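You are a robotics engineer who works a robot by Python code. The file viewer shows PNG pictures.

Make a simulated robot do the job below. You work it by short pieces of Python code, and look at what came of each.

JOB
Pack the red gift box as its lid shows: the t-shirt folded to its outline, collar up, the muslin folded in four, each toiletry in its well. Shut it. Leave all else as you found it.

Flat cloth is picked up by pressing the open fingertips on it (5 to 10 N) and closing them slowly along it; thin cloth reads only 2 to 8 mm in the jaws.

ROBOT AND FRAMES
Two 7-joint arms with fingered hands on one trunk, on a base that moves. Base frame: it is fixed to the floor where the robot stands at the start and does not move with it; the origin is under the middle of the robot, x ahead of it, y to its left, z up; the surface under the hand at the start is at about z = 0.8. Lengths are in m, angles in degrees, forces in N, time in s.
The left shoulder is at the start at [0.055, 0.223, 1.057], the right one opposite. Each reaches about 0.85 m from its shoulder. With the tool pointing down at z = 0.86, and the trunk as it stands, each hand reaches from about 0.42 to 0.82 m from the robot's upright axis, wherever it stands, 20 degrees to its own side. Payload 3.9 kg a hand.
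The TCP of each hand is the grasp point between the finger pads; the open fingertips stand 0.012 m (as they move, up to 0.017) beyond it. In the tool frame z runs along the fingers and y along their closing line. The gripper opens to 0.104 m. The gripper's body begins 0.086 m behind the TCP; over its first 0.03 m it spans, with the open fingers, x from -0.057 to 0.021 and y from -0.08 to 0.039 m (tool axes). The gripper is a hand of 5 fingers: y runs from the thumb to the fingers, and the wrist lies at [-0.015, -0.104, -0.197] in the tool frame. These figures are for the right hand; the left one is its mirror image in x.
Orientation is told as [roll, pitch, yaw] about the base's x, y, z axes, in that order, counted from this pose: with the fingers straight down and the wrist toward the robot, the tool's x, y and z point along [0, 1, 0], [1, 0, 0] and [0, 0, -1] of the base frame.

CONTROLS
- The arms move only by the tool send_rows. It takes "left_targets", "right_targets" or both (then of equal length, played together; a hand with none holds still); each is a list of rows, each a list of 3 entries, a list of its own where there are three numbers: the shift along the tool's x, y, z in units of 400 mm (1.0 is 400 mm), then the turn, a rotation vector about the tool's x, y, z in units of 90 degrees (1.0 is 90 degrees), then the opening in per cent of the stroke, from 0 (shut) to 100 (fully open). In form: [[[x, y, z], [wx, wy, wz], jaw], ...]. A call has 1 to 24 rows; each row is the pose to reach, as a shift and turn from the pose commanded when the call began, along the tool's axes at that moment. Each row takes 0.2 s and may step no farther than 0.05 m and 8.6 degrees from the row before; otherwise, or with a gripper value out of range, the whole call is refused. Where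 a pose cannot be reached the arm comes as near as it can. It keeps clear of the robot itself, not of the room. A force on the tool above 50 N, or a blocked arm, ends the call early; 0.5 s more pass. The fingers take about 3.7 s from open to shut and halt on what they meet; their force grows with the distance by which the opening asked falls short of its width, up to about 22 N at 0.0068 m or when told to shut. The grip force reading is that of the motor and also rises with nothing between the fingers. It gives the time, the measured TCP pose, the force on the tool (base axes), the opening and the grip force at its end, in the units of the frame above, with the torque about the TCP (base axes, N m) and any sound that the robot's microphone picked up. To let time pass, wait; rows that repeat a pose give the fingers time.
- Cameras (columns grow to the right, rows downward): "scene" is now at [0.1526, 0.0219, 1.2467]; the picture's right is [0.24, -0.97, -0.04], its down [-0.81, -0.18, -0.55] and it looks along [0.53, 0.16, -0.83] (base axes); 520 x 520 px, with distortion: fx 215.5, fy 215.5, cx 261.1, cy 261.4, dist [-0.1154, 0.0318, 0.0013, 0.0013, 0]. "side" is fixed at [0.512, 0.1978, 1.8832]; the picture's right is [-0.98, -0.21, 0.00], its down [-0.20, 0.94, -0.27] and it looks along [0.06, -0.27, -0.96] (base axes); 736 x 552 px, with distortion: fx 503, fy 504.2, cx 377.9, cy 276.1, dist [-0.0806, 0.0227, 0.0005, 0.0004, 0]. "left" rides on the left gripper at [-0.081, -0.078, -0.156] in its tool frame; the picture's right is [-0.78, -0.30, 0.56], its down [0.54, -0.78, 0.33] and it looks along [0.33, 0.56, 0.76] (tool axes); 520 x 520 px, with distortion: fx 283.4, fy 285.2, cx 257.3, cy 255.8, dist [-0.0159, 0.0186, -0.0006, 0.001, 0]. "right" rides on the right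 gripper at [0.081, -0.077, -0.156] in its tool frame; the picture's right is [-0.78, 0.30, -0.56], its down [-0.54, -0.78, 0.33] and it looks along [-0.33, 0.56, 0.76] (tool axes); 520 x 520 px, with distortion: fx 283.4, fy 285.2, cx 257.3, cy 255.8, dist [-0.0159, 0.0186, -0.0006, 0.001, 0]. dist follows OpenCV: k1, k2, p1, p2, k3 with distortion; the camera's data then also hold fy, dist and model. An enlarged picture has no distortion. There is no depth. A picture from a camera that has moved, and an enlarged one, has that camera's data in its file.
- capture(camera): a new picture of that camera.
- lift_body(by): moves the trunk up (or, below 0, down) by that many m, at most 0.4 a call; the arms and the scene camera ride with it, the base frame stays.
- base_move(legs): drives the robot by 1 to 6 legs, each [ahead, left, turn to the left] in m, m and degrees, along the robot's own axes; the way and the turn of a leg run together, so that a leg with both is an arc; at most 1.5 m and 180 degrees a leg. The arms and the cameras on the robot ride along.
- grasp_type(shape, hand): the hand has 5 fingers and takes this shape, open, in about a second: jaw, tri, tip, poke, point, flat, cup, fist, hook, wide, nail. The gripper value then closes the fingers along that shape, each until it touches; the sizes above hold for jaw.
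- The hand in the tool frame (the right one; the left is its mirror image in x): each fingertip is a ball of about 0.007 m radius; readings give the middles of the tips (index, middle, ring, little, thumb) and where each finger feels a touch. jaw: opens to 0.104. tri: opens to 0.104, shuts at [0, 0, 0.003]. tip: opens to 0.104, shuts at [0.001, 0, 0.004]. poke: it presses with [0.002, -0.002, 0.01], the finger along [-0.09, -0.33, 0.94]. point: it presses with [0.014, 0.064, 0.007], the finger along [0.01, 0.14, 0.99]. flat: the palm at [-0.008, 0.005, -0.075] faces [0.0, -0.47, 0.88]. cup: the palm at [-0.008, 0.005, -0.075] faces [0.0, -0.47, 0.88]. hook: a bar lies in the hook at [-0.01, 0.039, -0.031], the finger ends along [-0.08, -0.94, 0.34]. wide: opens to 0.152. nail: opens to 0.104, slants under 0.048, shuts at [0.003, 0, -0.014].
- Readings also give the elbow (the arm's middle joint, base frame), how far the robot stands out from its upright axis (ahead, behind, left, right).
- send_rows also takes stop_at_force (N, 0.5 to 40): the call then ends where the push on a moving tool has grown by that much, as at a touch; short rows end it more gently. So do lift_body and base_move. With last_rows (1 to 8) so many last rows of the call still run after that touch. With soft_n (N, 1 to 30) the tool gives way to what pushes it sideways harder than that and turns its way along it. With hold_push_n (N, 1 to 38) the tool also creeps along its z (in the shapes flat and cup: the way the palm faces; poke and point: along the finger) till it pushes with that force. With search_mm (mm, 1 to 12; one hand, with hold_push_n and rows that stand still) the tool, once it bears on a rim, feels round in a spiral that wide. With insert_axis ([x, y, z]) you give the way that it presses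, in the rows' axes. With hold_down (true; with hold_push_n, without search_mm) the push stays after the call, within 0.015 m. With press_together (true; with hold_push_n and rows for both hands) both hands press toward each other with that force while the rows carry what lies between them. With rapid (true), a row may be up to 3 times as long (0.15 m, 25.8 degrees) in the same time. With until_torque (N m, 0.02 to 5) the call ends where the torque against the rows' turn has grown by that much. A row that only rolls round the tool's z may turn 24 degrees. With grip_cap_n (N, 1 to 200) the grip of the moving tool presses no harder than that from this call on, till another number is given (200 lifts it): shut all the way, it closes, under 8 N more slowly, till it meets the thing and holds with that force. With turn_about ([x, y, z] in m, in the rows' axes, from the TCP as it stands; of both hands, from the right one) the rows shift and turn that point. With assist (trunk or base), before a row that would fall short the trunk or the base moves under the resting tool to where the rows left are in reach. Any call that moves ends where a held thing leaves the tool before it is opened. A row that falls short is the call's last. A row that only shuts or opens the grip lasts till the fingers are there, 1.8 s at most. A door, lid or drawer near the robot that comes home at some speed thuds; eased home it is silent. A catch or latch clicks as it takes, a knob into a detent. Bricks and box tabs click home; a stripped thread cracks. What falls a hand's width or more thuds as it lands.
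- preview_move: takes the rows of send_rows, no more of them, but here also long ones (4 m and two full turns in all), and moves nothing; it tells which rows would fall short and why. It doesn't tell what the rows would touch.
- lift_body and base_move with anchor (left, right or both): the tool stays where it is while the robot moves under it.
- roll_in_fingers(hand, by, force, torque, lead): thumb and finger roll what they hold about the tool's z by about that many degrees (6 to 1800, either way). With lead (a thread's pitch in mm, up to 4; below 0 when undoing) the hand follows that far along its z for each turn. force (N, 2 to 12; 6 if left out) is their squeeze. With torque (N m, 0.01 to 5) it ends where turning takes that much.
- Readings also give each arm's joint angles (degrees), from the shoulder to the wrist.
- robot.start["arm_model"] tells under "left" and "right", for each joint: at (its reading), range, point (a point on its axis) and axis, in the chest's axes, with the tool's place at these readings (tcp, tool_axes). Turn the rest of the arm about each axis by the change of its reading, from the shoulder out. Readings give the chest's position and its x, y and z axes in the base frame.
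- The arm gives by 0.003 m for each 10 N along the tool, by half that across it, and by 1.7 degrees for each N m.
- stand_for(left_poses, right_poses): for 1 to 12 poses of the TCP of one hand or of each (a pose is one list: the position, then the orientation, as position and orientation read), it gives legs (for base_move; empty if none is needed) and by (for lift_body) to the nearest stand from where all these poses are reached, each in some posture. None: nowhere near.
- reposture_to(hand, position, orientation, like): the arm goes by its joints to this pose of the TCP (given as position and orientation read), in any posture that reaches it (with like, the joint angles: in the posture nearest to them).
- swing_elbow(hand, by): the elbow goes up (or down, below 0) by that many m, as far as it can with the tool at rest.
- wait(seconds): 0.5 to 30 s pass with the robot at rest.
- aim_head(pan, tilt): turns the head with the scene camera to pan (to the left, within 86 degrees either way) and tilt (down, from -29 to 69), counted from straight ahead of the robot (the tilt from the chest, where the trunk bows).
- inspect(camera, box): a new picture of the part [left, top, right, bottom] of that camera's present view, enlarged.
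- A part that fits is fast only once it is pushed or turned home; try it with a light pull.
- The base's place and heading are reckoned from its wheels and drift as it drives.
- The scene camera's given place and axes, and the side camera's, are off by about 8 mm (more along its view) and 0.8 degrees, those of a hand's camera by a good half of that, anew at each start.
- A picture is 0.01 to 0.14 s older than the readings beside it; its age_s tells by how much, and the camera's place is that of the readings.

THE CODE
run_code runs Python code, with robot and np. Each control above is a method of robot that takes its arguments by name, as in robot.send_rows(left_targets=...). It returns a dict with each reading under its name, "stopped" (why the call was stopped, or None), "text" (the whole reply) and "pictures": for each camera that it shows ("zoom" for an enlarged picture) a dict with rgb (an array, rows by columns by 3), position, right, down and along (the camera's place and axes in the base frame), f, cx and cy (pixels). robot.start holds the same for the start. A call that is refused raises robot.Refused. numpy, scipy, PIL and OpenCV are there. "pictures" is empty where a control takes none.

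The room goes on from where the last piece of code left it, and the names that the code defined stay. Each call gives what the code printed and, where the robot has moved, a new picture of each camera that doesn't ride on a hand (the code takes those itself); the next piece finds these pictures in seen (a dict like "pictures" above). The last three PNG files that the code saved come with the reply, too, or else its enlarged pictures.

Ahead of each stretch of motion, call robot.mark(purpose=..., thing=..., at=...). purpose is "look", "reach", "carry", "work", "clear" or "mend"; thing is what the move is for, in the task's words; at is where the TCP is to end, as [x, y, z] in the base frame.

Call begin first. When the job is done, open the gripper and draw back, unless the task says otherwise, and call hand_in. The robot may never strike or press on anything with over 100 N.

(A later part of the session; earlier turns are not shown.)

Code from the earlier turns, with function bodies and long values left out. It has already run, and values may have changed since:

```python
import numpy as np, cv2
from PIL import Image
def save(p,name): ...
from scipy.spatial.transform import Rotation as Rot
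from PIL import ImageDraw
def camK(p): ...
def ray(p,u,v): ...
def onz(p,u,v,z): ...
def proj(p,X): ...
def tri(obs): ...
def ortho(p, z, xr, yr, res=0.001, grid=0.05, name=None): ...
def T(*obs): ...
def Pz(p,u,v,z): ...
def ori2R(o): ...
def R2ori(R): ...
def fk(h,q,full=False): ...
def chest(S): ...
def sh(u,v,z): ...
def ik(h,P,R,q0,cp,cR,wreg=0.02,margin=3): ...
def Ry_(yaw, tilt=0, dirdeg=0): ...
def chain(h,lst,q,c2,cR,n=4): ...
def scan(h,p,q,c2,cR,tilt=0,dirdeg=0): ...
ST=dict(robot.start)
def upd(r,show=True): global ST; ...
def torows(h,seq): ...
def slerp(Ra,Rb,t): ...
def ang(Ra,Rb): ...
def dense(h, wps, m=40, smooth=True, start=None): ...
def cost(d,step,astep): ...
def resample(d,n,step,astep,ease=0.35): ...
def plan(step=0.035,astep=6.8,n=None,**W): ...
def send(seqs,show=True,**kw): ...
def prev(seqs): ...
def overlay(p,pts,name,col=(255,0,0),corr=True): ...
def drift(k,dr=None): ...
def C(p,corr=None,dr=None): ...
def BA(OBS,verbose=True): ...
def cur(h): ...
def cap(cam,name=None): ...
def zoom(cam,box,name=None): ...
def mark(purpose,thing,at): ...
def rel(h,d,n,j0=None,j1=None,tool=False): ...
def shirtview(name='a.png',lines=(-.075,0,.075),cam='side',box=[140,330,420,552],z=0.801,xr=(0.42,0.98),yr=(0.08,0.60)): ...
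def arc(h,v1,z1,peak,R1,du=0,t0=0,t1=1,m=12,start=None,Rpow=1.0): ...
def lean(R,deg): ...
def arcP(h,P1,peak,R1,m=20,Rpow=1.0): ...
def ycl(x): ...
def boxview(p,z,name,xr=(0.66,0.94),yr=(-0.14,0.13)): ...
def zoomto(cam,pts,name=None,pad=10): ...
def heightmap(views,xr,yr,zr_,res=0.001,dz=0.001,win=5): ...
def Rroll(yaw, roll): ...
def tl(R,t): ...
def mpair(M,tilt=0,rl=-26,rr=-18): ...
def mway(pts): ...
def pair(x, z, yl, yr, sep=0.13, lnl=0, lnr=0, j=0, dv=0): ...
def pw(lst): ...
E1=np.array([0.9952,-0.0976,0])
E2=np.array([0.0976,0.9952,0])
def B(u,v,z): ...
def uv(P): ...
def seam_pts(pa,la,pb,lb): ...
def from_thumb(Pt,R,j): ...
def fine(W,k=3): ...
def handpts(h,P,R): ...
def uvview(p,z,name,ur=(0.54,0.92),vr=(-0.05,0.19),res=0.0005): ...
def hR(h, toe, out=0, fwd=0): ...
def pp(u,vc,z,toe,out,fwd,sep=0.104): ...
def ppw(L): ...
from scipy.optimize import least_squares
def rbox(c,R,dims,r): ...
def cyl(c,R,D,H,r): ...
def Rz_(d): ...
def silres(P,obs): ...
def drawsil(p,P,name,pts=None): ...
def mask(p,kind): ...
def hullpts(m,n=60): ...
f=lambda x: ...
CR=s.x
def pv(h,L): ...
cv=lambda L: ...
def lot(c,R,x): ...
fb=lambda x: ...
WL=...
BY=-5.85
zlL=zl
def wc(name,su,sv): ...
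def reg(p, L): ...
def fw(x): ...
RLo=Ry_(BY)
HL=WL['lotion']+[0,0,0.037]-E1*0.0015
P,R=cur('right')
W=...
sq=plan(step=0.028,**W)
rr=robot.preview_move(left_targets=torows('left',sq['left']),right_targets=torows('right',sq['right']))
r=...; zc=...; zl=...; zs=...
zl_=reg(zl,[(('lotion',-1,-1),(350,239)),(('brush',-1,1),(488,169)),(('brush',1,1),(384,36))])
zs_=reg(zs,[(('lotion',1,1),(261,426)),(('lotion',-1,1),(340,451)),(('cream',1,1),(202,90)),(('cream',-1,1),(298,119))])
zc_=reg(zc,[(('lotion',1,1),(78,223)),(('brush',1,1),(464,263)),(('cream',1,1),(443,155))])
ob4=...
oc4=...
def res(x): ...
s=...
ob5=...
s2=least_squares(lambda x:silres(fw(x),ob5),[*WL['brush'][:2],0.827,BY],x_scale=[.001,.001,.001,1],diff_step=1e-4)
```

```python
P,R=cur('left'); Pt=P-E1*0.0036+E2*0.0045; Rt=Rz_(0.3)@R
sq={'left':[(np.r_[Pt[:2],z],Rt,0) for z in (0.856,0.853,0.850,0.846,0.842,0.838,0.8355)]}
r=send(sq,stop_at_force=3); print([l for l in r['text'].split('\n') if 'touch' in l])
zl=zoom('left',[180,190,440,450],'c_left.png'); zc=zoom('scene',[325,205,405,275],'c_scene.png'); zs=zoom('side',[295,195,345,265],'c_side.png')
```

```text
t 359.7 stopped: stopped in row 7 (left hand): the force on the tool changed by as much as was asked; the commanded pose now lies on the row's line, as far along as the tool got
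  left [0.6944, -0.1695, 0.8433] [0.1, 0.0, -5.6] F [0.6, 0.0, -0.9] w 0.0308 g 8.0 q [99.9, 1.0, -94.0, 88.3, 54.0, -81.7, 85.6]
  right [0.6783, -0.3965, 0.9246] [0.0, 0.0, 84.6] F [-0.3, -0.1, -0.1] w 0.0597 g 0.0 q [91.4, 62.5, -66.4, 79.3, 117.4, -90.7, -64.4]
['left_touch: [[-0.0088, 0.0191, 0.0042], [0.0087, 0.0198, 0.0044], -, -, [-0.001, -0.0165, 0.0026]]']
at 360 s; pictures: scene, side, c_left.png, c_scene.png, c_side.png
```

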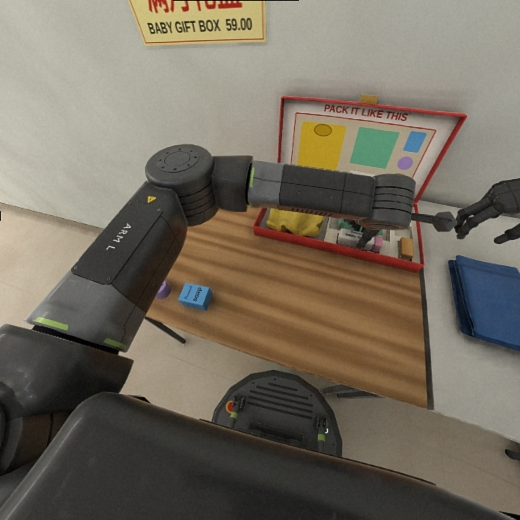

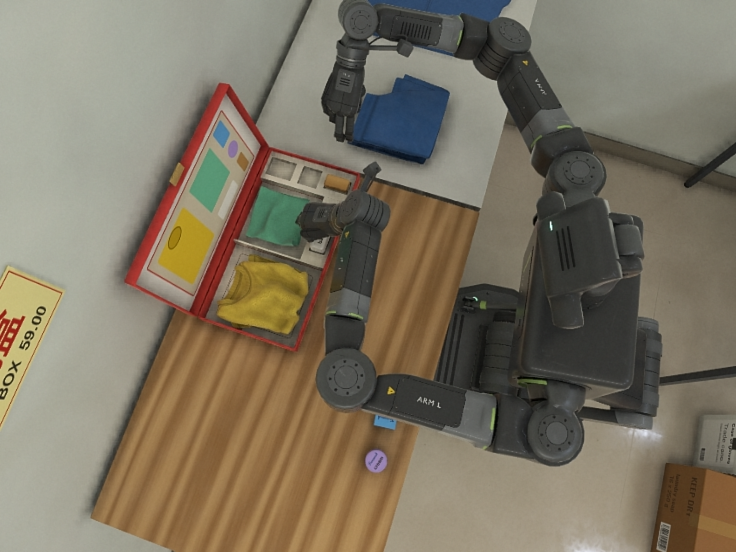

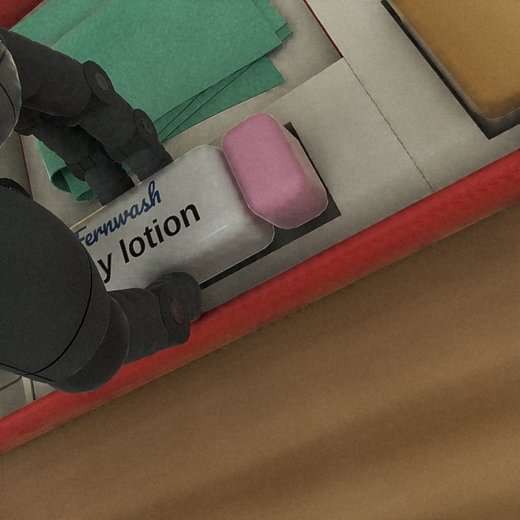

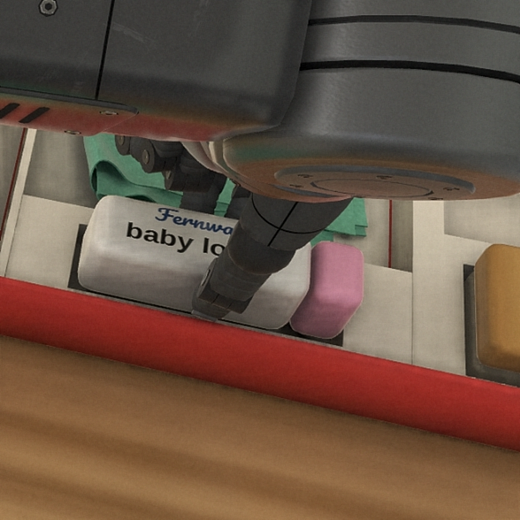

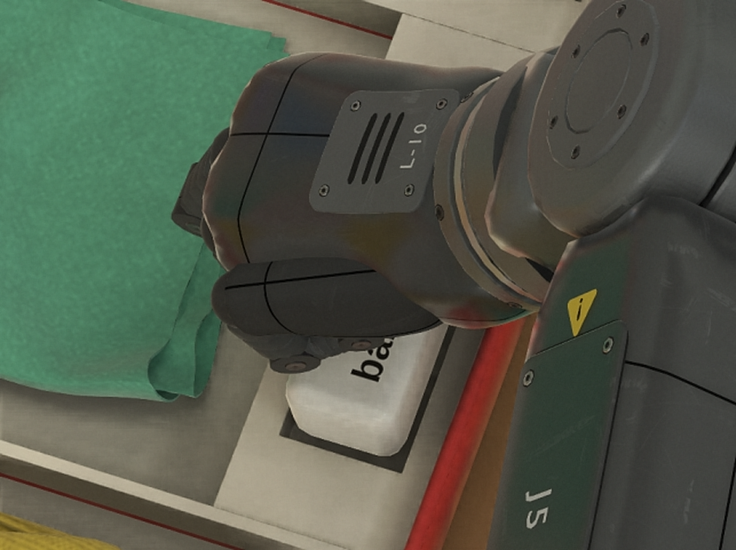

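```python
mark('clear','lotion',WL['lotion']+[0,0,0.08])
P,R=cur('left')
sq={'left':[(P+[0,0,0.0015],R,33),(P+[0,0,0.0025]+E1*0.001,R,38),(P+[0,0,0.004]+E1*0.0015,R,42),(P+[0,0,0.010]+E1*0.0015,R,44),(P+[0,0,0.022],R,46),(P+[0,0,0.04],R,49)]}
r=send(sq); print([l for l in r['text'].split('\n') if 'sound' in l or 'heard' in l])
zl=zoom('left',[180,210,440,470],'c_left.png'); zc=zoom('scene',[325,205,405,275],'c_scene.png')
```

```text
t 361.4 stopped: None
  left [0.6943, -0.1691, 0.8839] [0.1, 0.0, -5.6] F [0.3, -0.1, -0.3] w 0.0495 g 0.0 q [103.0, 1.2, -90.3, 88.3, 57.2, -84.7, 83.2]
  right [0.6783, -0.3965, 0.9246] [0.0, 0.0, 84.6] F [-0.3, -0.1, -0.4] w 0.0597 g 0.1 q [91.3, 62.5, -66.5, 79.3, 117.4, -90.7, -64.4]
[]
at 361 s; pictures: scene, side, c_left.png, c_scene.png
```

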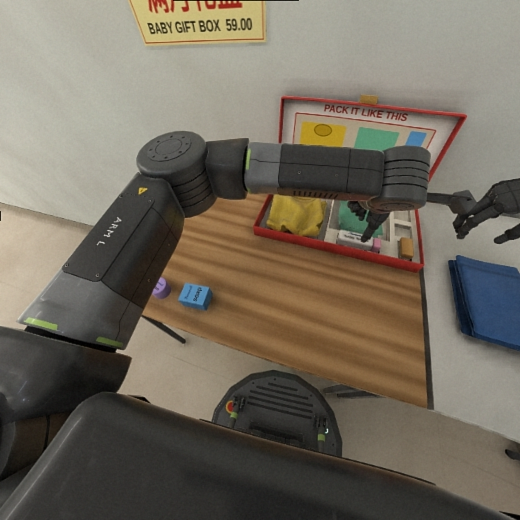

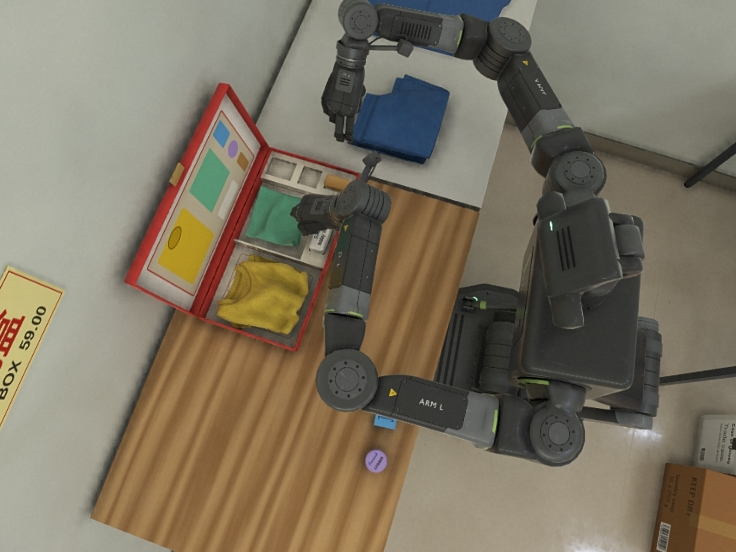

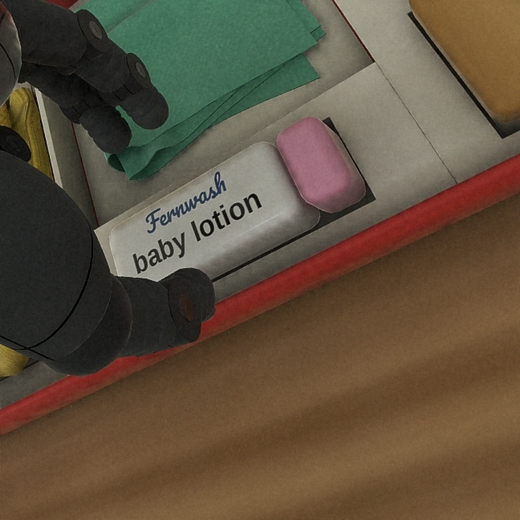

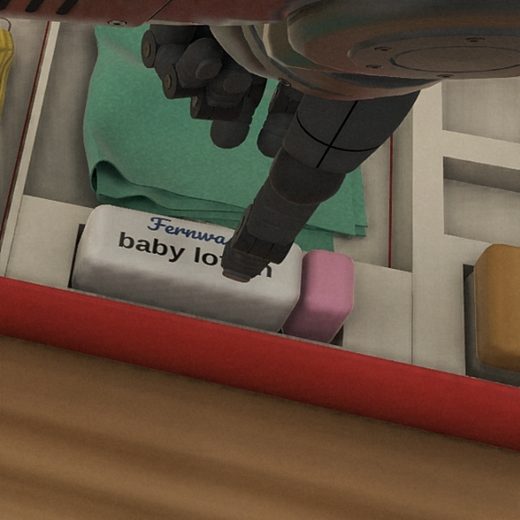

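```python
cp=np.array(ST['chest position']); cR=np.array(ST['chest axes']).T
qr=np.array(ST['right_joint angles']); ql=np.array(ST['left_joint angles'])
print('soap'); q=chain('right',[(np.array([0.62,-0.1,0.93]),Rroll(120,-18)),(np.array([0.481,0.183,0.87]),Rroll(180,-18)),(np.array([0.481,0.183,0.825]),Rroll(180,-18))],qr,cp,cR)
chain('right',[(np.array([0.65,-0.05,0.92]),Rroll(130,-18)),(WL['soap']+[0,0,0.015],Rroll(84,-18))],q,cp,cR)
for yaw,ro in [(110,-18),(130,-18),(150,-18),(140,-24),(165,-24)]:
    print('cream',yaw,ro); chain('right',[(np.array([0.62,-0.1,0.93]),Rroll(100,ro)),(np.array([0.483,0.281,0.825]),Rroll(yaw,ro))],qr,cp,cR)
print('left cream'); q=chain('left',[(np.array([0.62,0.1,0.93]),Rroll(-70,24)),(np.array([0.483,0.281,0.825]),Rroll(-135,24))],ql,cp,cR)
for yaw in (-95,-75,-55): chain('left',[(np.array([0.62,0.0,0.93]),Rroll(-90,24)),(WL['cream']+[0,0,0.015],Rroll(yaw,24))],q,cp,cR)
```

```text
soap
   right [ 0.62 -0.1   0.93] [-18.   0. 120.] [ 91.  39. -68. 105. 110. -73. -60.] 0.0 0.0 elbow [ 0.49 -0.47  1.03]
   right [0.48 0.18 0.87] [-18.   0. 180.] [  89.  -18.  -77.   67.  114.  -89. -100.] 0.0 0.0 elbow [ 0.53 -0.16  1.01]
   right [0.48 0.18 0.82] [-18.   0. 180.] [  85.  -18.  -81.   67.  111.  -86. -103.] 0.0 0.0 elbow [ 0.53 -0.16  0.99]
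   right [ 0.65 -0.05  0.92] [-18.   0. 130.] [ 91.  26. -69.  91. 111. -78. -73.] 0.0 0.0 elbow [ 0.53 -0.41  1.02]
   right [ 0.84 -0.31  0.84] [-18.   0.  84.] [ 86.  40. -69.  58. 105. -68. -79.] 0.0 0.0 elbow [ 0.49 -0.47  1.01]
cream 110 -18
   right [ 0.62 -0.1   0.93] [-18.   0. 100.] [ 93.  42. -70. 114.  96. -66. -34.] 0.0 0.0 elbow [ 0.48 -0.48  1.04]
   right [0.48 0.28 0.82] [-18.   0. 110.] [ 88. -20. -90.  82.  67. -50. -10.] 3.7 3.1 elbow [ 0.52 -0.15  1.  ]
cream 130 -18
   right [ 0.62 -0.1   0.93] [-18.   0. 100.] [ 93.  42. -70. 114.  96. -66. -34.] 0.0 0.0 elbow [ 0.48 -0.48  1.04]
   right [0.48 0.28 0.82] [-18.   0. 130.] [ 89. -20. -90.  76.  90. -48. -44.] 3.9 3.2 elbow [ 0.52 -0.15  1.01]
cream 150 -18
   right [ 0.62 -0.1   0.93] [-18.   0. 100.] [ 93.  42. -70. 114.  96. -66. -34.] 0.0 0.0 elbow [ 0.48 -0.48  1.04]
   right [0.48 0.28 0.82] [-18.   0. 150.] [ 89. -20. -90.  70. 108. -52. -75.] 8.3 7.0 elbow [ 0.52 -0.15  1.01]
cream 140 -24
   right [ 0.62 -0.1   0.93] [-24.   0. 100.] [ 92.  44. -70. 119.  90. -63. -33.] 0.0 0.0 elbow [ 0.48 -0.49  1.03]
   right [0.48 0.28 0.82] [-24.  -0. 140.] [ 89. -20. -90.  75.  95. -49. -59.] 1.7 1.4 elbow [ 0.52 -0.15  1.01]
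cream 165 -24
   right [ 0.62 -0.1   0.93] [-24.   0. 100.] [ 92.  44. -70. 119.  90. -63. -33.] 0.0 0.0 elbow [ 0.48 -0.49  1.03]
   right [0.48 0.28 0.82] [-24.   0. 165.] [ 89. -20. -90.  67. 115. -56. -96.] 9.0 7.6 elbow [ 0.52 -0.15  1.01]
left cream
   left [0.62 0.1  0.93] [ 24.   0. -70.] [110.  62. -91. 131.  78. -56.  -3.] 0.0 0.0 elbow [0.39 0.45 1.09]
   left [0.48 0.28 0.82] [  24.    0. -135.] [  97.   94.  -97.  116.  130.  -80. -128.] 0.0 0.0 elbow [0.23 0.5  1.06]
   left [0.62 0.   0.93] [ 24.   0. -90.] [112.  47. -94. 123.  88. -48. -17.] 0.0 0.0 elbow [0.46 0.39 1.11]
   left [ 0.77 -0.3   0.84] [ 24.   0. -95.] [ 95. -16. -90.  42.  94. -45. -48.] 0.0 0.0 elbow [0.53 0.06 1.04]
   left [0.62 0.   0.93] [ 24.   0. -90.] [112.  47. -94. 123.  88. -48. -17.] 0.0 0.0 elbow [0.46 0.39 1.11]
   left [ 0.77 -0.3   0.84] [ 24.   0. -75.] [ 98. -18. -96.  48.  75. -45.  -9.] 0.0 0.0 elbow [0.53 0.05 1.05]
   left [0.62 0.   0.93] [ 24.   0. -90.] [112.  47. -94. 123.  88. -48. -17.] 0.0 0.0 elbow [0.46 0.39 1.11]
   left [ 0.77 -0.3   0.84] [ 24.   0. -55.] [ 94. -20. -90.  50.  51. -56.  18.] 3.5 3.0 elbow [0.53 0.04 1.03]
at 361 s; pictures: none, as the robot has not moved
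```

```python
GC=np.array([0.4833,0.2814,0.824]); RGC=Rroll(-122,24)
mark('reach','cream',GC)
W=dict(left=[(np.array([0.68,-0.10,0.915]),Rroll(-22,4),55),(np.array([0.60,0.12,0.925]),Rroll(-72,14),62),(GC+[0.015,-0.02,0.075],Rroll(-116,23),66),(GC+[0,0,0.045],RGC,66)])
sq=plan(step=0.036,astep=7,**W); print(len(sq['left']))
rr=robot.preview_move(left_targets=torows('left',sq['left']+[(GC,RGC,60)])); print(rr['text'][:500])
if 'every row is in reach' in rr['text']:
    r=send(sq)
    fc=lambda x:cyl((x[0],x[1],(x[3]+x[4])/2),np.eye(3),x[2],x[4]-x[3],0.003)
    zl=zoom('left',[200,220,420,440]); drawsil(zl,fc(CR),'c_left.png')
```

```text
18
every row is in reach
left fingertips at the last pose, as now bent (base frame): [[0.459, 0.261, 0.816], [0.472, 0.252, 0.823], [0.484, 0.29, 0.886], [0.493, 0.287, 0.896], [0.5, 0.312, 0.821]]
t 366.1 stopped: None
  left [0.4818, 0.2854, 0.8684] [24.1, -0.2, -122.2] F [0.3, 0.1, -0.2] w 0.0686 g 0.1 q [96.6, 99.7, -88.8, 120.4, 132.1, -77.7, -114.9]
  right [0.6779, -0.3953, 0.9253] [0.0, 0.1, 84.6] F [-0.2, 0.1, -0.2] w 0.0597 g 0.0 q [91.2, 62.4, -66.5, 78.8, 117.4, -90.8, -64.7]
at 366 s; pictures: scene, side, c_left.png
```

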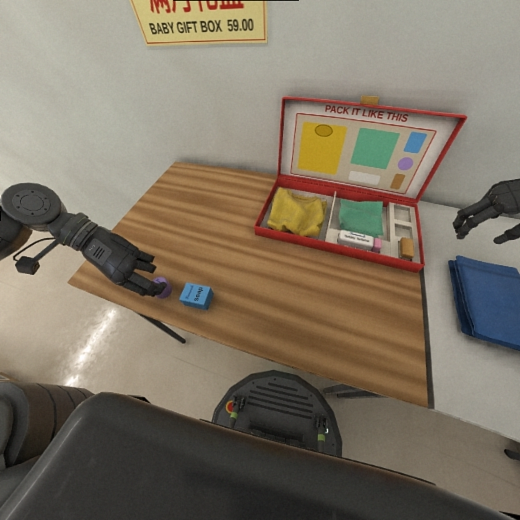

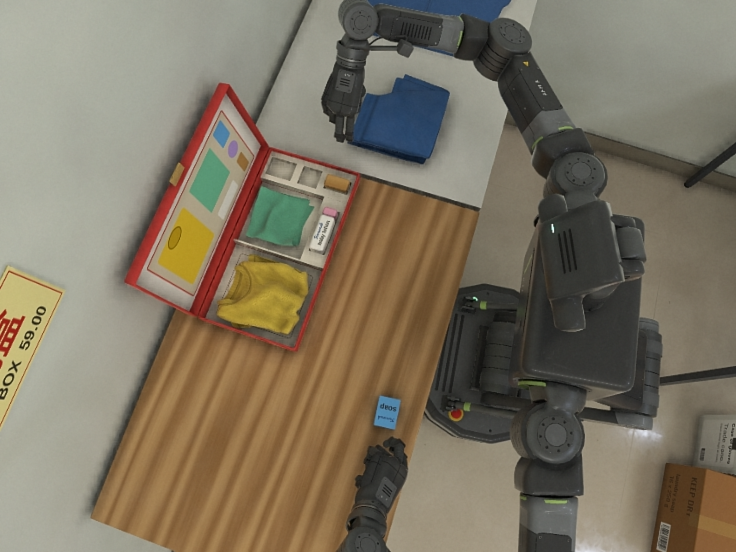

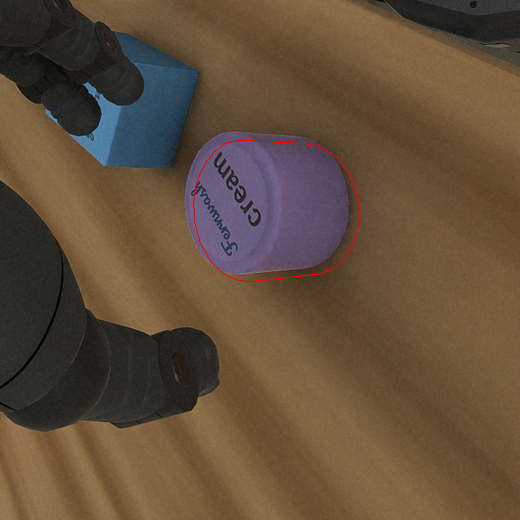

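```python
obs=[(zl,hullpts(mask(zl,'cream')))]
s=least_squares(lambda x:silres(cyl((x[0],x[1],0.814),np.eye(3),0.043,0.034,0.003),obs),CR[:2],x_scale=0.001,diff_step=1e-4,loss='soft_l1'); print(s.x,s.fun.std())
cc=np.r_[s.x,0.8215]
if np.linalg.norm(s.x-CR[:2])<0.006:
    GC=cc-RGC@np.array([0,0.0005,0.0035]); print(GC)
    sq=plan(step=0.012,left=[(GC,RGC,56)])
    sq['left']+=[(GC,RGC,50),(GC,RGC,44),(GC,RGC,0)]
    r=send(sq,grip_cap_n=8); print([l for l in r['text'].split('\n') if 'left_touch' in l])
    zl=zoom('left',[170,210,370,410],'c_left.png')
```

```text
[0.4819 0.2788] 0.1792498611325218
[0.4809 0.28   0.8247]
t 369.2 stopped: None
  left [0.479, 0.2831, 0.8247] [23.7, 0.0, -121.6] F [0.4, -0.2, 0.1] w 0.0374 g 8.3 q [92.1, 99.3, -93.3, 120.8, 129.0, -70.9, -119.0]
  right [0.6779, -0.3953, 0.9252] [0.0, 0.1, 84.6] F [-0.1, -0.1, -0.2] w 0.0597 g 0.1 q [91.2, 62.4, -66.5, 78.8, 117.4, -90.8, -64.7]
['left_touch: [[-0.0063, 0.0225, 0.0047], [0.0074, 0.0222, 0.0034], -, -, [0.0, -0.0201, 0.0035]]']
at 369 s; pictures: scene, side, c_left.png
```

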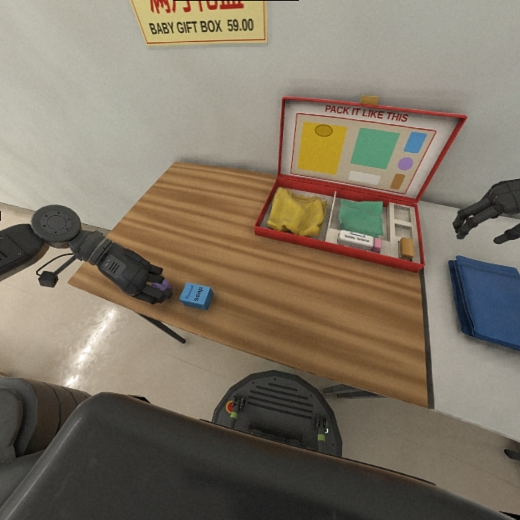

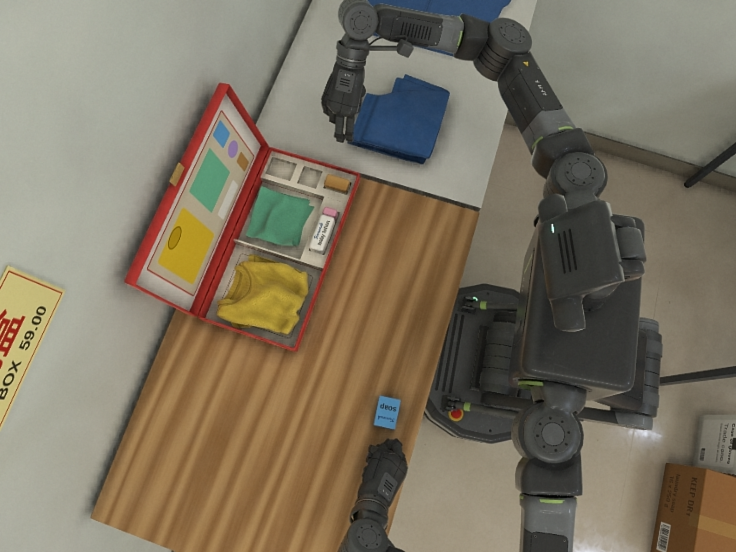

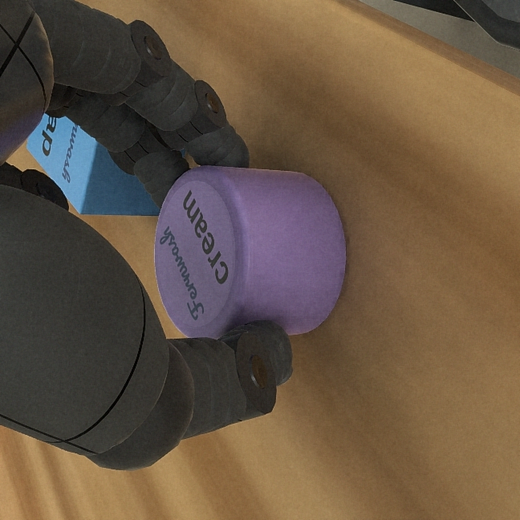

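```python
mark('carry','cream',WL['cream']+[0,0,0.018])
RC=Rroll(-92,24); HC=WL['cream']-RC@np.array([0,0.0018,0.0035])-E1*0.002+E2*0.0018; HC[2]=0.861
P,R=cur('left'); Pr,Rr_=cur('right')
W=dict(left=[(P+[0.002,0,0.035],R,0),(np.array([0.56,0.18,0.915]),Rroll(-112,24),0),(np.array([0.70,-0.10,0.92]),Rroll(-96,24),0),(HC+[-0.008,0.025,0.035],RC,0),(HC,RC,0)],
       right=[(np.array([0.63,-0.47,0.935]),Ry_(88),62)])
sq=plan(step=0.034,astep=6.5,**W); print(len(sq['left']))
rr=robot.preview_move(left_targets=torows('left',sq['left']),right_targets=torows('right',sq['right'])); print(rr['text'][:300])
if 'every row is in reach' in rr['text']:
    r=send(sq); print([l for l in r['text'].split('\n') if 'left_touch' in l])
    zl=zoom('left',[170,190,400,420],'c_left.png'); zc=zoom('scene',[370,190,440,260],'c_scene.png'); zs=zoom('side',[265,140,345,210],'c_side.png')
```

```text
21
every row is in reach
left fingertips at the last pose, as now bent (base frame): [[0.752, -0.322, 0.855], [0.768, -0.322, 0.862], [0.758, -0.288, 0.927], [0.765, -0.288, 0.937], [0.762, -0.27, 0.86]]
right fingertips at the last pose, as now bent (base frame): [[0.621, -0.431, 0.93], [0.639, -0.431
t 374.7 stopped: None
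  left [0.7599, -0.2952, 0.862] [24.3, -0.1, -92.4] F [0.0, 0.0, -0.2] w 0.0371 g 8.4 q [98.9, -13.5, -92.0, 49.9, 91.7, -44.8, -37.5]
  right [0.6283, -0.4681, 0.9345] [0.2, -0.3, 88.0] F [-0.3, -0.3, -0.6] w 0.0651 g 0.0 q [90.1, 71.7, -63.8, 78.9, 120.9, -98.8, -73.7]
['left_touch: [[-0.0067, 0.0223, 0.0052], [0.007, 0.0218, 0.0033], -, -, [0.0009, -0.0196, 0.0031]]']
at 375 s; pictures: scene, side, c_left.png, c_scene.png, c_side.png
```

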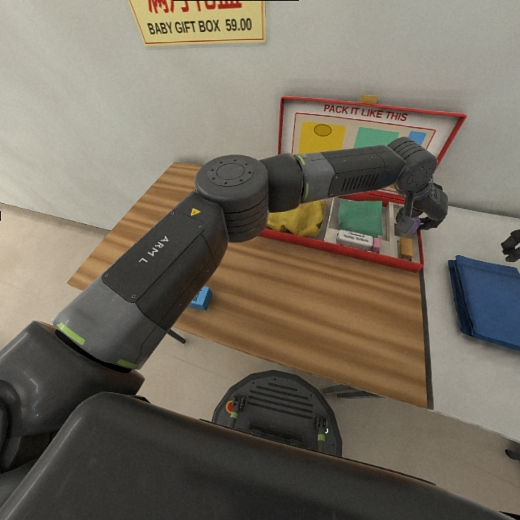

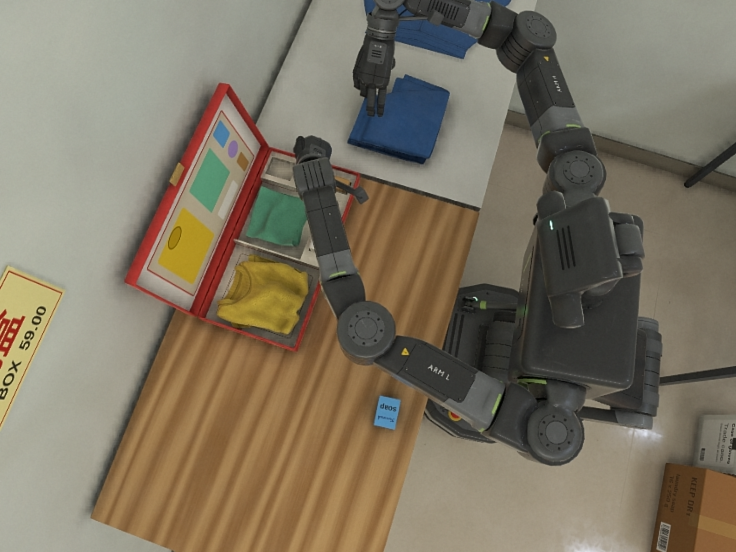

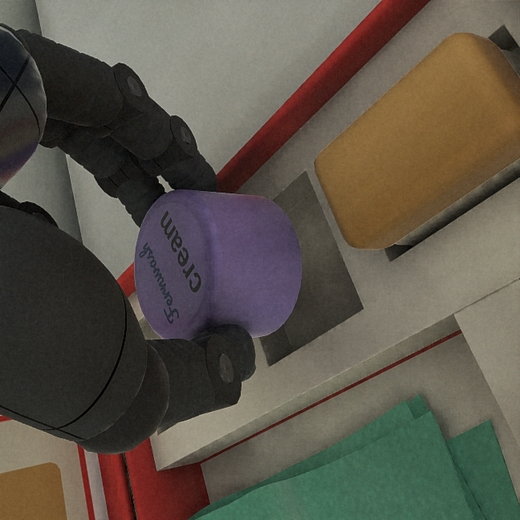

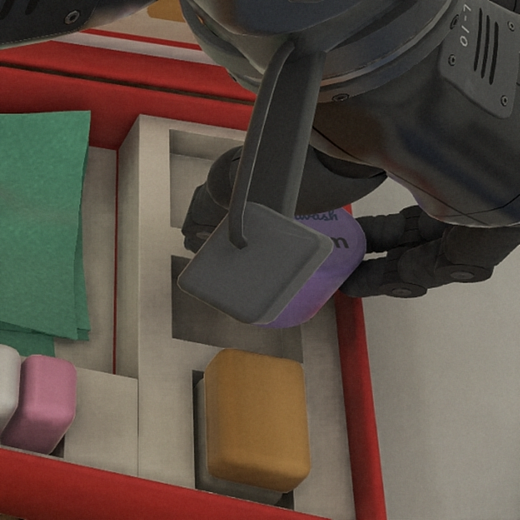

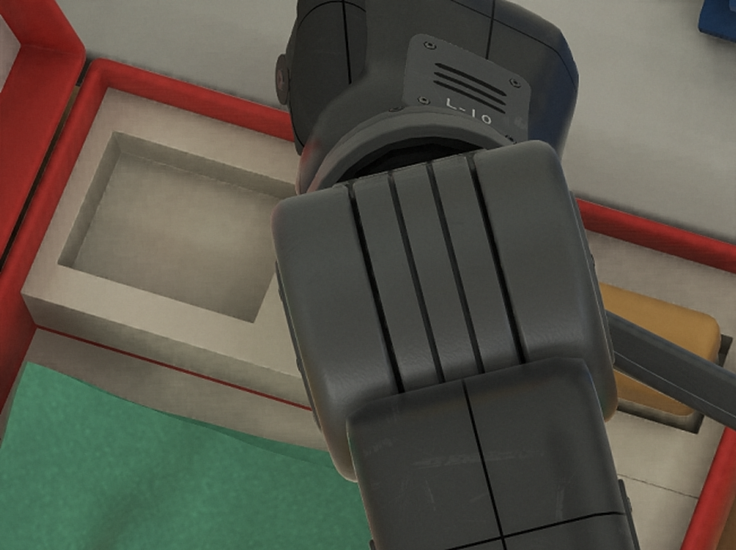

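```python
zl_=reg(zl,[(('cream',-1,-1),(306,170)),(('cream',-1,1),(363,308)),(('cream',1,1),(269,367)),(('brush',1,1),(391,260))])
zc_=reg(zc,[(('cream',1,1),(171,255)),(('cream',-1,1),(172,337)),(('brush',1,1),(192,370)),(('soap',1,1),(169,129))])
ob6=[(zl_,[(135,262),(141,222),(160,196),(180,190),(230,193),(265,196),(290,218),(302,262),(296,300),(275,329),(255,338),(141,305),(155,332)]),(zc_,[(345,209),(362,226),(366,246),(340,287),(312,317),(285,328),(260,324)])]
def fcy(x): return cyl(x[:3],Rot.from_rotvec([x[3],x[4],0],degrees=True).as_matrix(),0.043,0.034,0.003)
for w in (10,0.3):
    s=least_squares(lambda x:np.r_[silres(fcy(x),ob6),x[3]*w,x[4]*w,(x[2]-0.8513)*300],[*WL['cream'][:2],0.851,0.1,0.1],x_scale=[.001,.001,.001,1,1]); print(np.round(s.x,4),np.round(s.fun,1))
    print('offset from well (u,v) mm',uv(s.x[:3]-WL['cream'])*1000)
print('tcp',uv(cur('left')[0]-WL['cream'])*1000)
```

```text
left corner offsets mm [[3.1, 0.0], [2.7, -0.1], [2.5, -0.4], [3.4, 0.1]]
scene corner offsets mm [[0.9, -0.1], [0.6, -0.2], [1.0, -0.0], [1.0, -0.2]]
[ 0.7638 -0.3012  0.8532  0.0014  0.0009] [-0.5 -0.  -0.2 -0.2 -0.2  0.1  0.2  0.1  0.1  0.2  1.1 -0.3  0.2  0.3  0.6 -0.1  0.8  0.2  0.6 -0.8  0.   0.   0.6]
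offset from well (u,v) mm [-3.1 -1.2 31.2]
[ 0.7638 -0.3012  0.8533  0.721   0.5087] [-0.4  0.1 -0.3 -0.3 -0.2  0.1  0.2  0.2  0.1  0.1  1.  -0.3  0.2  0.4  0.6 -0.2  0.8  0.2  0.6 -0.7  0.2  0.2  0.6]
offset from well (u,v) mm [-3.2 -1.2 31.3]
tcp [-5.3  1.6 40. ]
at 375 s; pictures: none, as the robot has not moved
```

```python
P,R=cur('left'); Pt=P+E1*0.0024+E2*0.0013; Rt=Rroll(-92,24)
sq={'left':[(np.r_[Pt[:2],z],Rt,0) for z in (0.858,0.854,0.851,0.847,0.843,0.840,0.8375)]}
r=send(sq,stop_at_force=3); print([l for l in r['text'].split('\n') if 'left_touch' in l])
zl=zoom('left',[170,190,400,420],'c_left.png'); zc=zoom('scene',[370,190,440,260],'c_scene.png')
```

```text
t 376.5 stopped: stopped in row 7 (left hand): the force on the tool changed by as much as was asked; the commanded pose now lies on the row's line, as far along as the tool got
  left [0.7625, -0.2941, 0.8451] [24.2, 0.0, -91.8] F [0.4, 0.5, -0.5] w 0.0359 g 8.5 q [97.1, -13.7, -92.4, 49.0, 90.4, -43.8, -37.6]
  right [0.6285, -0.4681, 0.9342] [0.2, -0.3, 88.0] F [-0.3, -0.2, -0.5] w 0.0651 g 0.1 q [90.1, 71.7, -63.8, 78.9, 120.9, -98.8, -73.7]
['left_touch: [[-0.0067, 0.023, 0.0055], [0.0067, 0.021, 0.0052], -, -, [-0.0013, -0.0192, 0.0032]]']
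at 377 s; pictures: scene, side, c_left.png, c_scene.png
```

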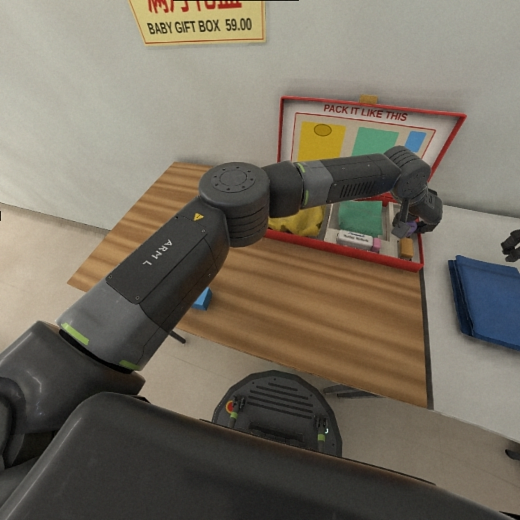

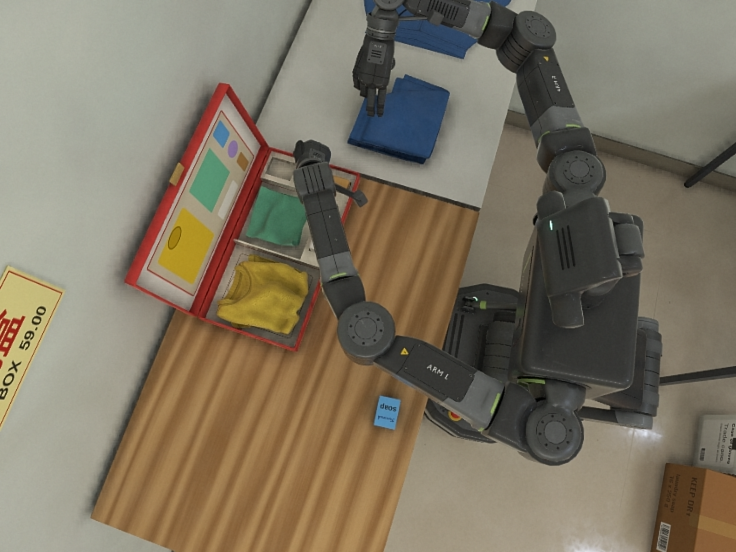

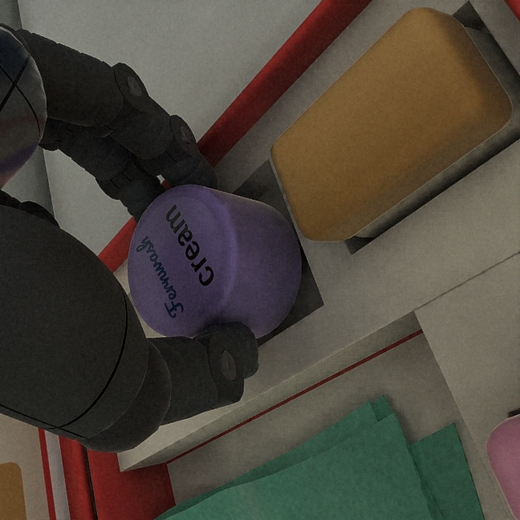

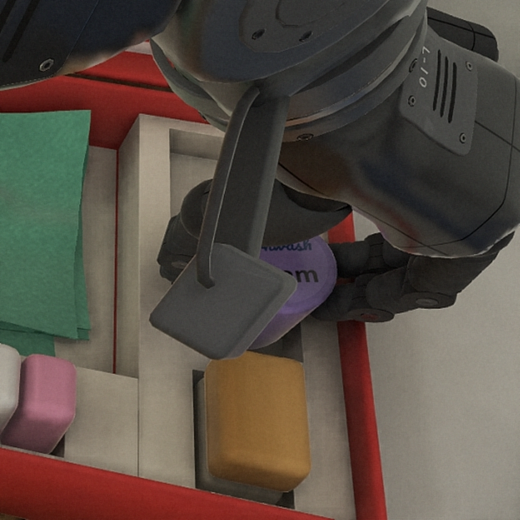

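```python
zl_=reg(zl,[(('cream',-1,1),(324,305)),(('brush',1,1),(352,254)),(('brush',-1,-1),(469,1))])
zc_=reg(zc,[(('brush',1,1),(192,370)),(('soap',1,1),(169,129))])
ob6=[(zl_,[(128,262),(135,222),(156,196),(190,184),(225,192),(265,204),(290,224),(302,262),(297,295),(277,326),(258,338),(137,305),(155,330)]),(zc_,[(318,237),(333,255),(336,280),(322,303),(295,330),(270,345),(252,348)])]
s=least_squares(lambda x:np.r_[silres(fcy(x),ob6),x[3]*0.02,x[4]*0.02,(x[2]-0.8385)*200],[*WL['cream'][:2],0.838,0.1,0.1],x_scale=[.001,.001,.001,1,1]); print(np.round(s.x,4),np.round(s.fun,1))
Rc=Rot.from_rotvec([s.x[3],s.x[4],0],degrees=True).as_matrix(); ax_=Rc[:,2]
print('centre',uv(s.x[:3]-WL['cream'])*1000,'axis',uv(ax_),'foot',uv(s.x[:3]-0.017*ax_-WL['cream'])*1000)
drawsil(zl_,fcy(s.x),'c_left.png')
print(r['left_fingertips'],r['left_wrist_torque'])
```

```text
left corner offsets mm [[2.3, -0.4], [2.8, -0.0], [2.8, -0.0]]
scene corner offsets mm [[1.1, -0.2], [1.2, -0.4]]
[  0.7656  -0.3      0.8371  -0.6284 -12.3327] [-0.2  0.6  0.  -0.3 -0.3 -0.8 -0.3  0.   0.1  0.2  0.6 -0.6  0.1 -0.5  0.2  0.   0.2  1.6  0.2 -0.8 -0.  -0.2 -0.3]
centre [-1.4  0.1 15.1] axis [-0.2136 -0.01    0.9769] foot [ 2.2  0.3 -1.6]
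[[-0.0094, 0.0271, 0.0049], [0.0092, 0.0259, 0.0048], [0.0262, -0.0034, -0.0654], [0.0372, -0.0055, -0.0697], [-0.0012, -0.0248, 0.0041]] [-0.06, 0.04, -0.05]
at 377 s; pictures: c_left.png
```

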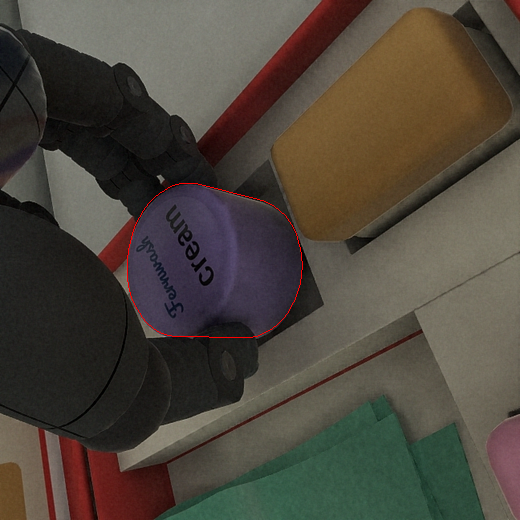

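```python
P,R=cur('left'); Pt=P-E1*0.0025+[0,0,0.0005]
mark('carry','cream',Pt)
r=send({'left':[(P-E1*0.0012+[0,0,0.0005],R,0),(Pt,R,0)]},show=False)
mark('clear','cream',WL['cream']+[0,0,0.08])
sq={'left':[(Pt+[0,0,0.001],R,41),(Pt+[0,0,0.002]+E2*0.001,R,46),(Pt+[0,0,0.004]+E2*0.0015,R,51),(Pt+[0,0,0.010]+E2*0.0015,R,54),(Pt+[0,0,0.022]+E2*0.001,R,56),(Pt+[0,0,0.04]+E2*0.003,R,58)]}
r=send(sq); print([l for l in r['text'].split('\n') if 'sound' in l or 'heard' in l])
zl=zoom('left',[200,190,460,450],'c_left.png'); zc=zoom('scene',[370,190,440,260],'c_scene.png')
```

```text
t 379.0 stopped: None
  left [0.7606, -0.2907, 0.886] [23.8, -0.1, -91.9] F [0.3, 0.2, -0.2] w 0.062 g 0.1 q [100.5, -12.8, -89.3, 50.3, 91.5, -47.9, -37.0]
  right [0.6284, -0.4681, 0.9344] [0.2, -0.3, 88.0] F [-0.2, -0.1, -0.4] w 0.0651 g 0.1 q [90.1, 71.7, -63.8, 78.9, 120.9, -98.8, -73.7]
[]
at 379 s; pictures: scene, side, c_left.png, c_scene.png
```

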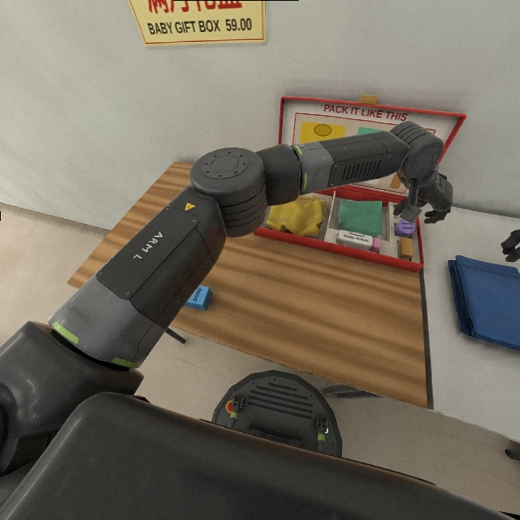

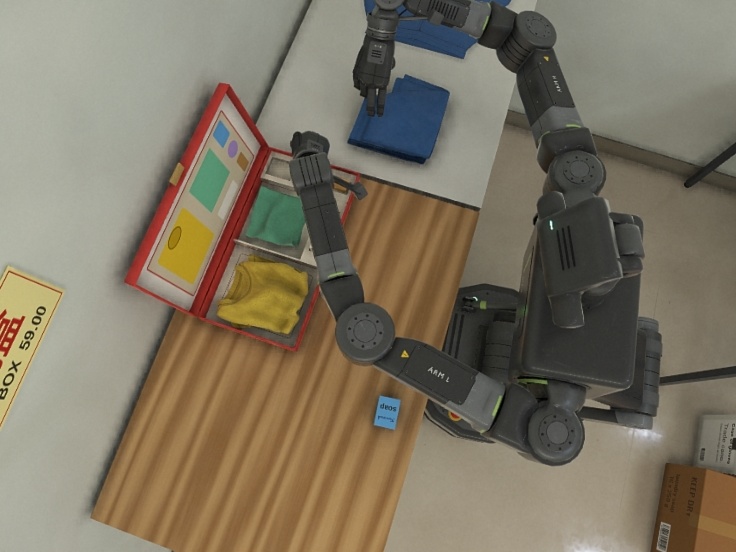

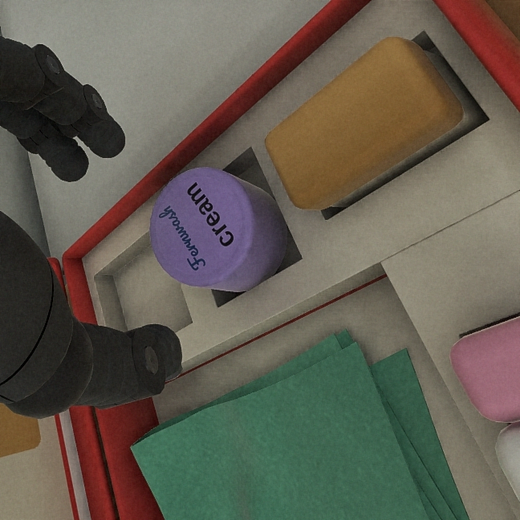

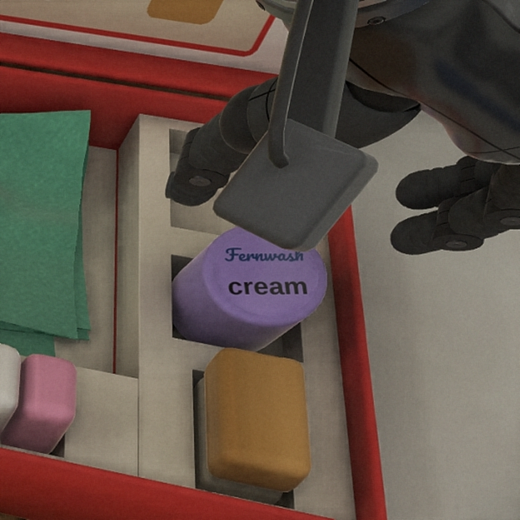

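```python
zl_=reg(zl,[(('cream',-1,1),(302,258)),(('cream',-1,-1),(252,147)),(('cream',1,1),(217,307)),(('brush',1,1),(325,220)),(('brush',-1,-1),(425,30)),(('brush',-1,1),(490,121))])
zc_=reg(zc,[(('brush',1,1),(192,370)),(('soap',1,1),(169,129)),(('cream',1,1),(171,255)),(('cream',-1,1),(172,337))])
ob6=[(zl_,[(150,228),(157,197),(177,174),(205,167),(240,175),(265,190),(283,215),(288,240),(272,280),(243,293),(205,287),(168,274),(155,252)]),(zc_,[(228,230),(205,252),(185,273),(173,295),(177,325),(326,272),(324,298),(305,320),(275,342),(315,252)])]
s=least_squares(lambda x:np.r_[silres(fcy(x),ob6),x[3]*0.02,x[4]*0.02],[*WL['cream'][:2],0.83,0.1,0.1],x_scale=[.001,.001,.001,1,1]); print(np.round(s.x,4),np.round(s.fun,1))
Rc=Rot.from_rotvec([s.x[3],s.x[4],0],degrees=True).as_matrix(); ax_=Rc[:,2]
print('centre',uv(s.x[:3]-WL['cream'])*1000,'axis',uv(ax_),'foot',uv(s.x[:3]-0.017*ax_-WL['cream'])*1000)
drawsil(zl_,fcy(s.x),'c_left.png'); drawsil(zc_,fcy(s.x),'c_scene.png')
```

```text
left corner offsets mm [[2.6, -0.0], [3.0, -0.5], [2.0, 0.1], [2.5, 0.1], [3.1, -0.2], [2.7, -0.6]]
scene corner offsets mm [[1.0, -0.1], [0.9, -0.3], [0.9, -0.2], [0.5, -0.2]]
[  0.762   -0.2967   0.8365  -4.5687 -20.2729] [ 0.1  0.2  0.3 -0.6  0.2 -0.7 -0.9 -0.3  1.4  1.5  0.   0.7  0.   0.8 -0.5 -1.  -1.  -0.2 -0.3  0.6  0.8  0.6 -1.3 -0.1 -0.4]
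centre [-5.4  3.  14.5] axis [-0.3521  0.0438  0.9349] foot [ 0.6  2.3 -1.4]
at 379 s; pictures: c_left.png, c_scene.png
```

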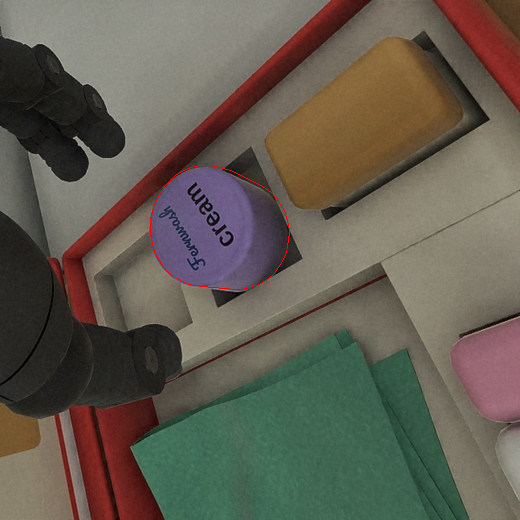

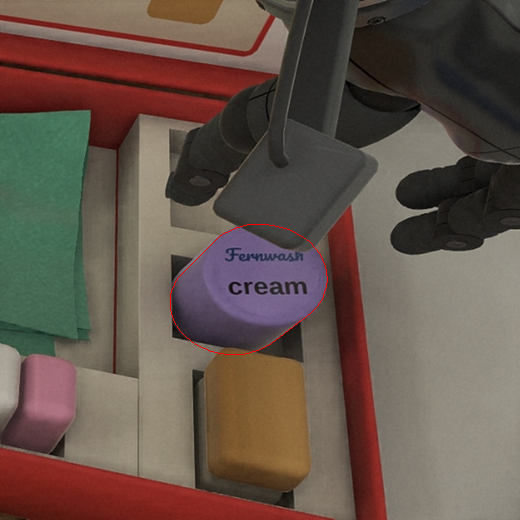

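```python
zl2=zoom('left',[268,262,358,352],'c_left.png'); zc2=zoom('scene',[390,215,420,245],'c_scene.png')
```

```text
at 379 s; pictures: c_left.png, c_scene.png
```

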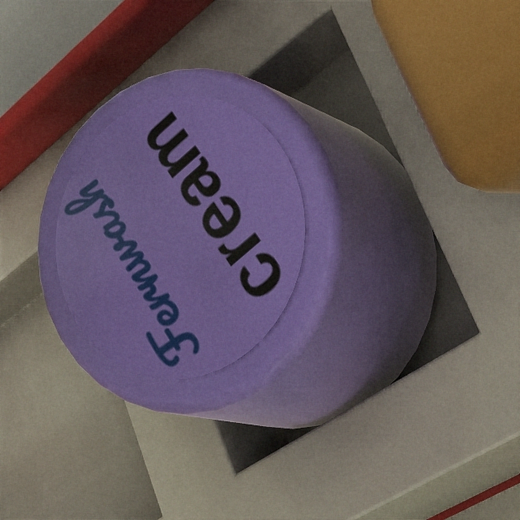

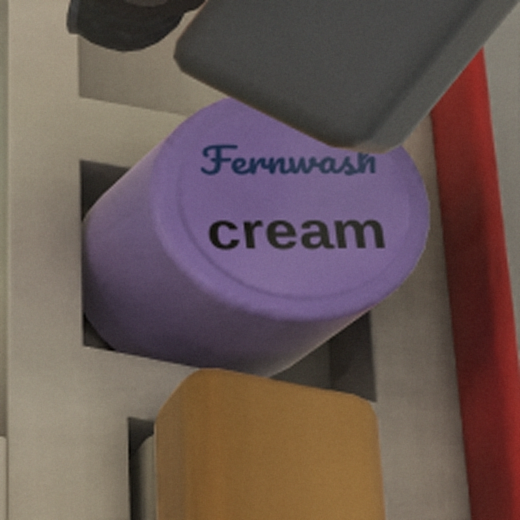

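```python
def shifted(p,ref_raw,ref_reg): q=dict(p); q['position']=np.array(p['position'])+np.array(ref_reg['position'])-np.array(ref_raw['position']); return q
zl2_=shifted(zl2,zl,zl_); zc2_=shifted(zc2,zc,zc_)
ob7=[(zl2_,[(38,250),(50,185),(90,120),(140,78),(195,68),(245,76),(300,101),(355,130),(385,150),(55,330),(95,378),(150,409),(220,420),(290,428)]),(zc2_,[(225,100),(180,128),(140,162),(95,205),(83,240),(410,158),(430,205),(420,255),(385,297),(330,338),(290,367)])]
s=least_squares(lambda x:np.r_[silres(fcy(x),ob7),x[3]*0.01,x[4]*0.01],[*WL['cream'][:2],0.83,0.1,0.1],x_scale=[.001,.001,.001,1,1]); print(np.round(s.x,4),np.round(s.fun,1))
Rc=Rot.from_rotvec([s.x[3],s.x[4],0],degrees=True).as_matrix(); ax_=Rc[:,2]
print('centre',uv(s.x[:3]-WL['cream'])*1000,'axis',uv(ax_),'foot',uv(s.x[:3]-0.017*ax_-WL['cream'])*1000)
def topc(x): 
    R_=Rot.from_rotvec([x[3],x[4],0],degrees=True).as_matrix(); an=np.linspace(0,2*np.pi,60); return np.c_[0.0195*np.cos(an),0.0195*np.sin(an),np.full(60,0.0165)]@R_.T+x[:3]
for p,nm in [(zl2_,'c_left.png'),(zc2_,'c_scene.png')]:
    I=Image.fromarray(p['rgb']); D=ImageDraw.Draw(I)
    for x,col in [(s.x,(255,0,0)),(np.r_[WL['cream'][:2],0.826,0,0],(0,255,0))]: D.line([tuple(q) for q in proj(C(p),topc(x))],fill=col)
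    I.save(nm)
```

```text
[  0.7641  -0.2977   0.835   -2.5914 -19.5135] [ 0.1 -0.2 -0.5  0.2 -0.1 -0.2 -0.1 -0.4 -0.2  0.4  0.2  0.4  0.5  0.5 -0.2 -0.2  0.2  0.4 -0.7 -0.5  0.3  0.2  0.3  0.6  0.9 -0.  -0.2]
centre [-3.2  2.3 13. ] axis [-0.3366  0.0115  0.9416] foot [ 2.5  2.1 -3. ]
at 379 s; pictures: c_left.png, c_scene.png
```

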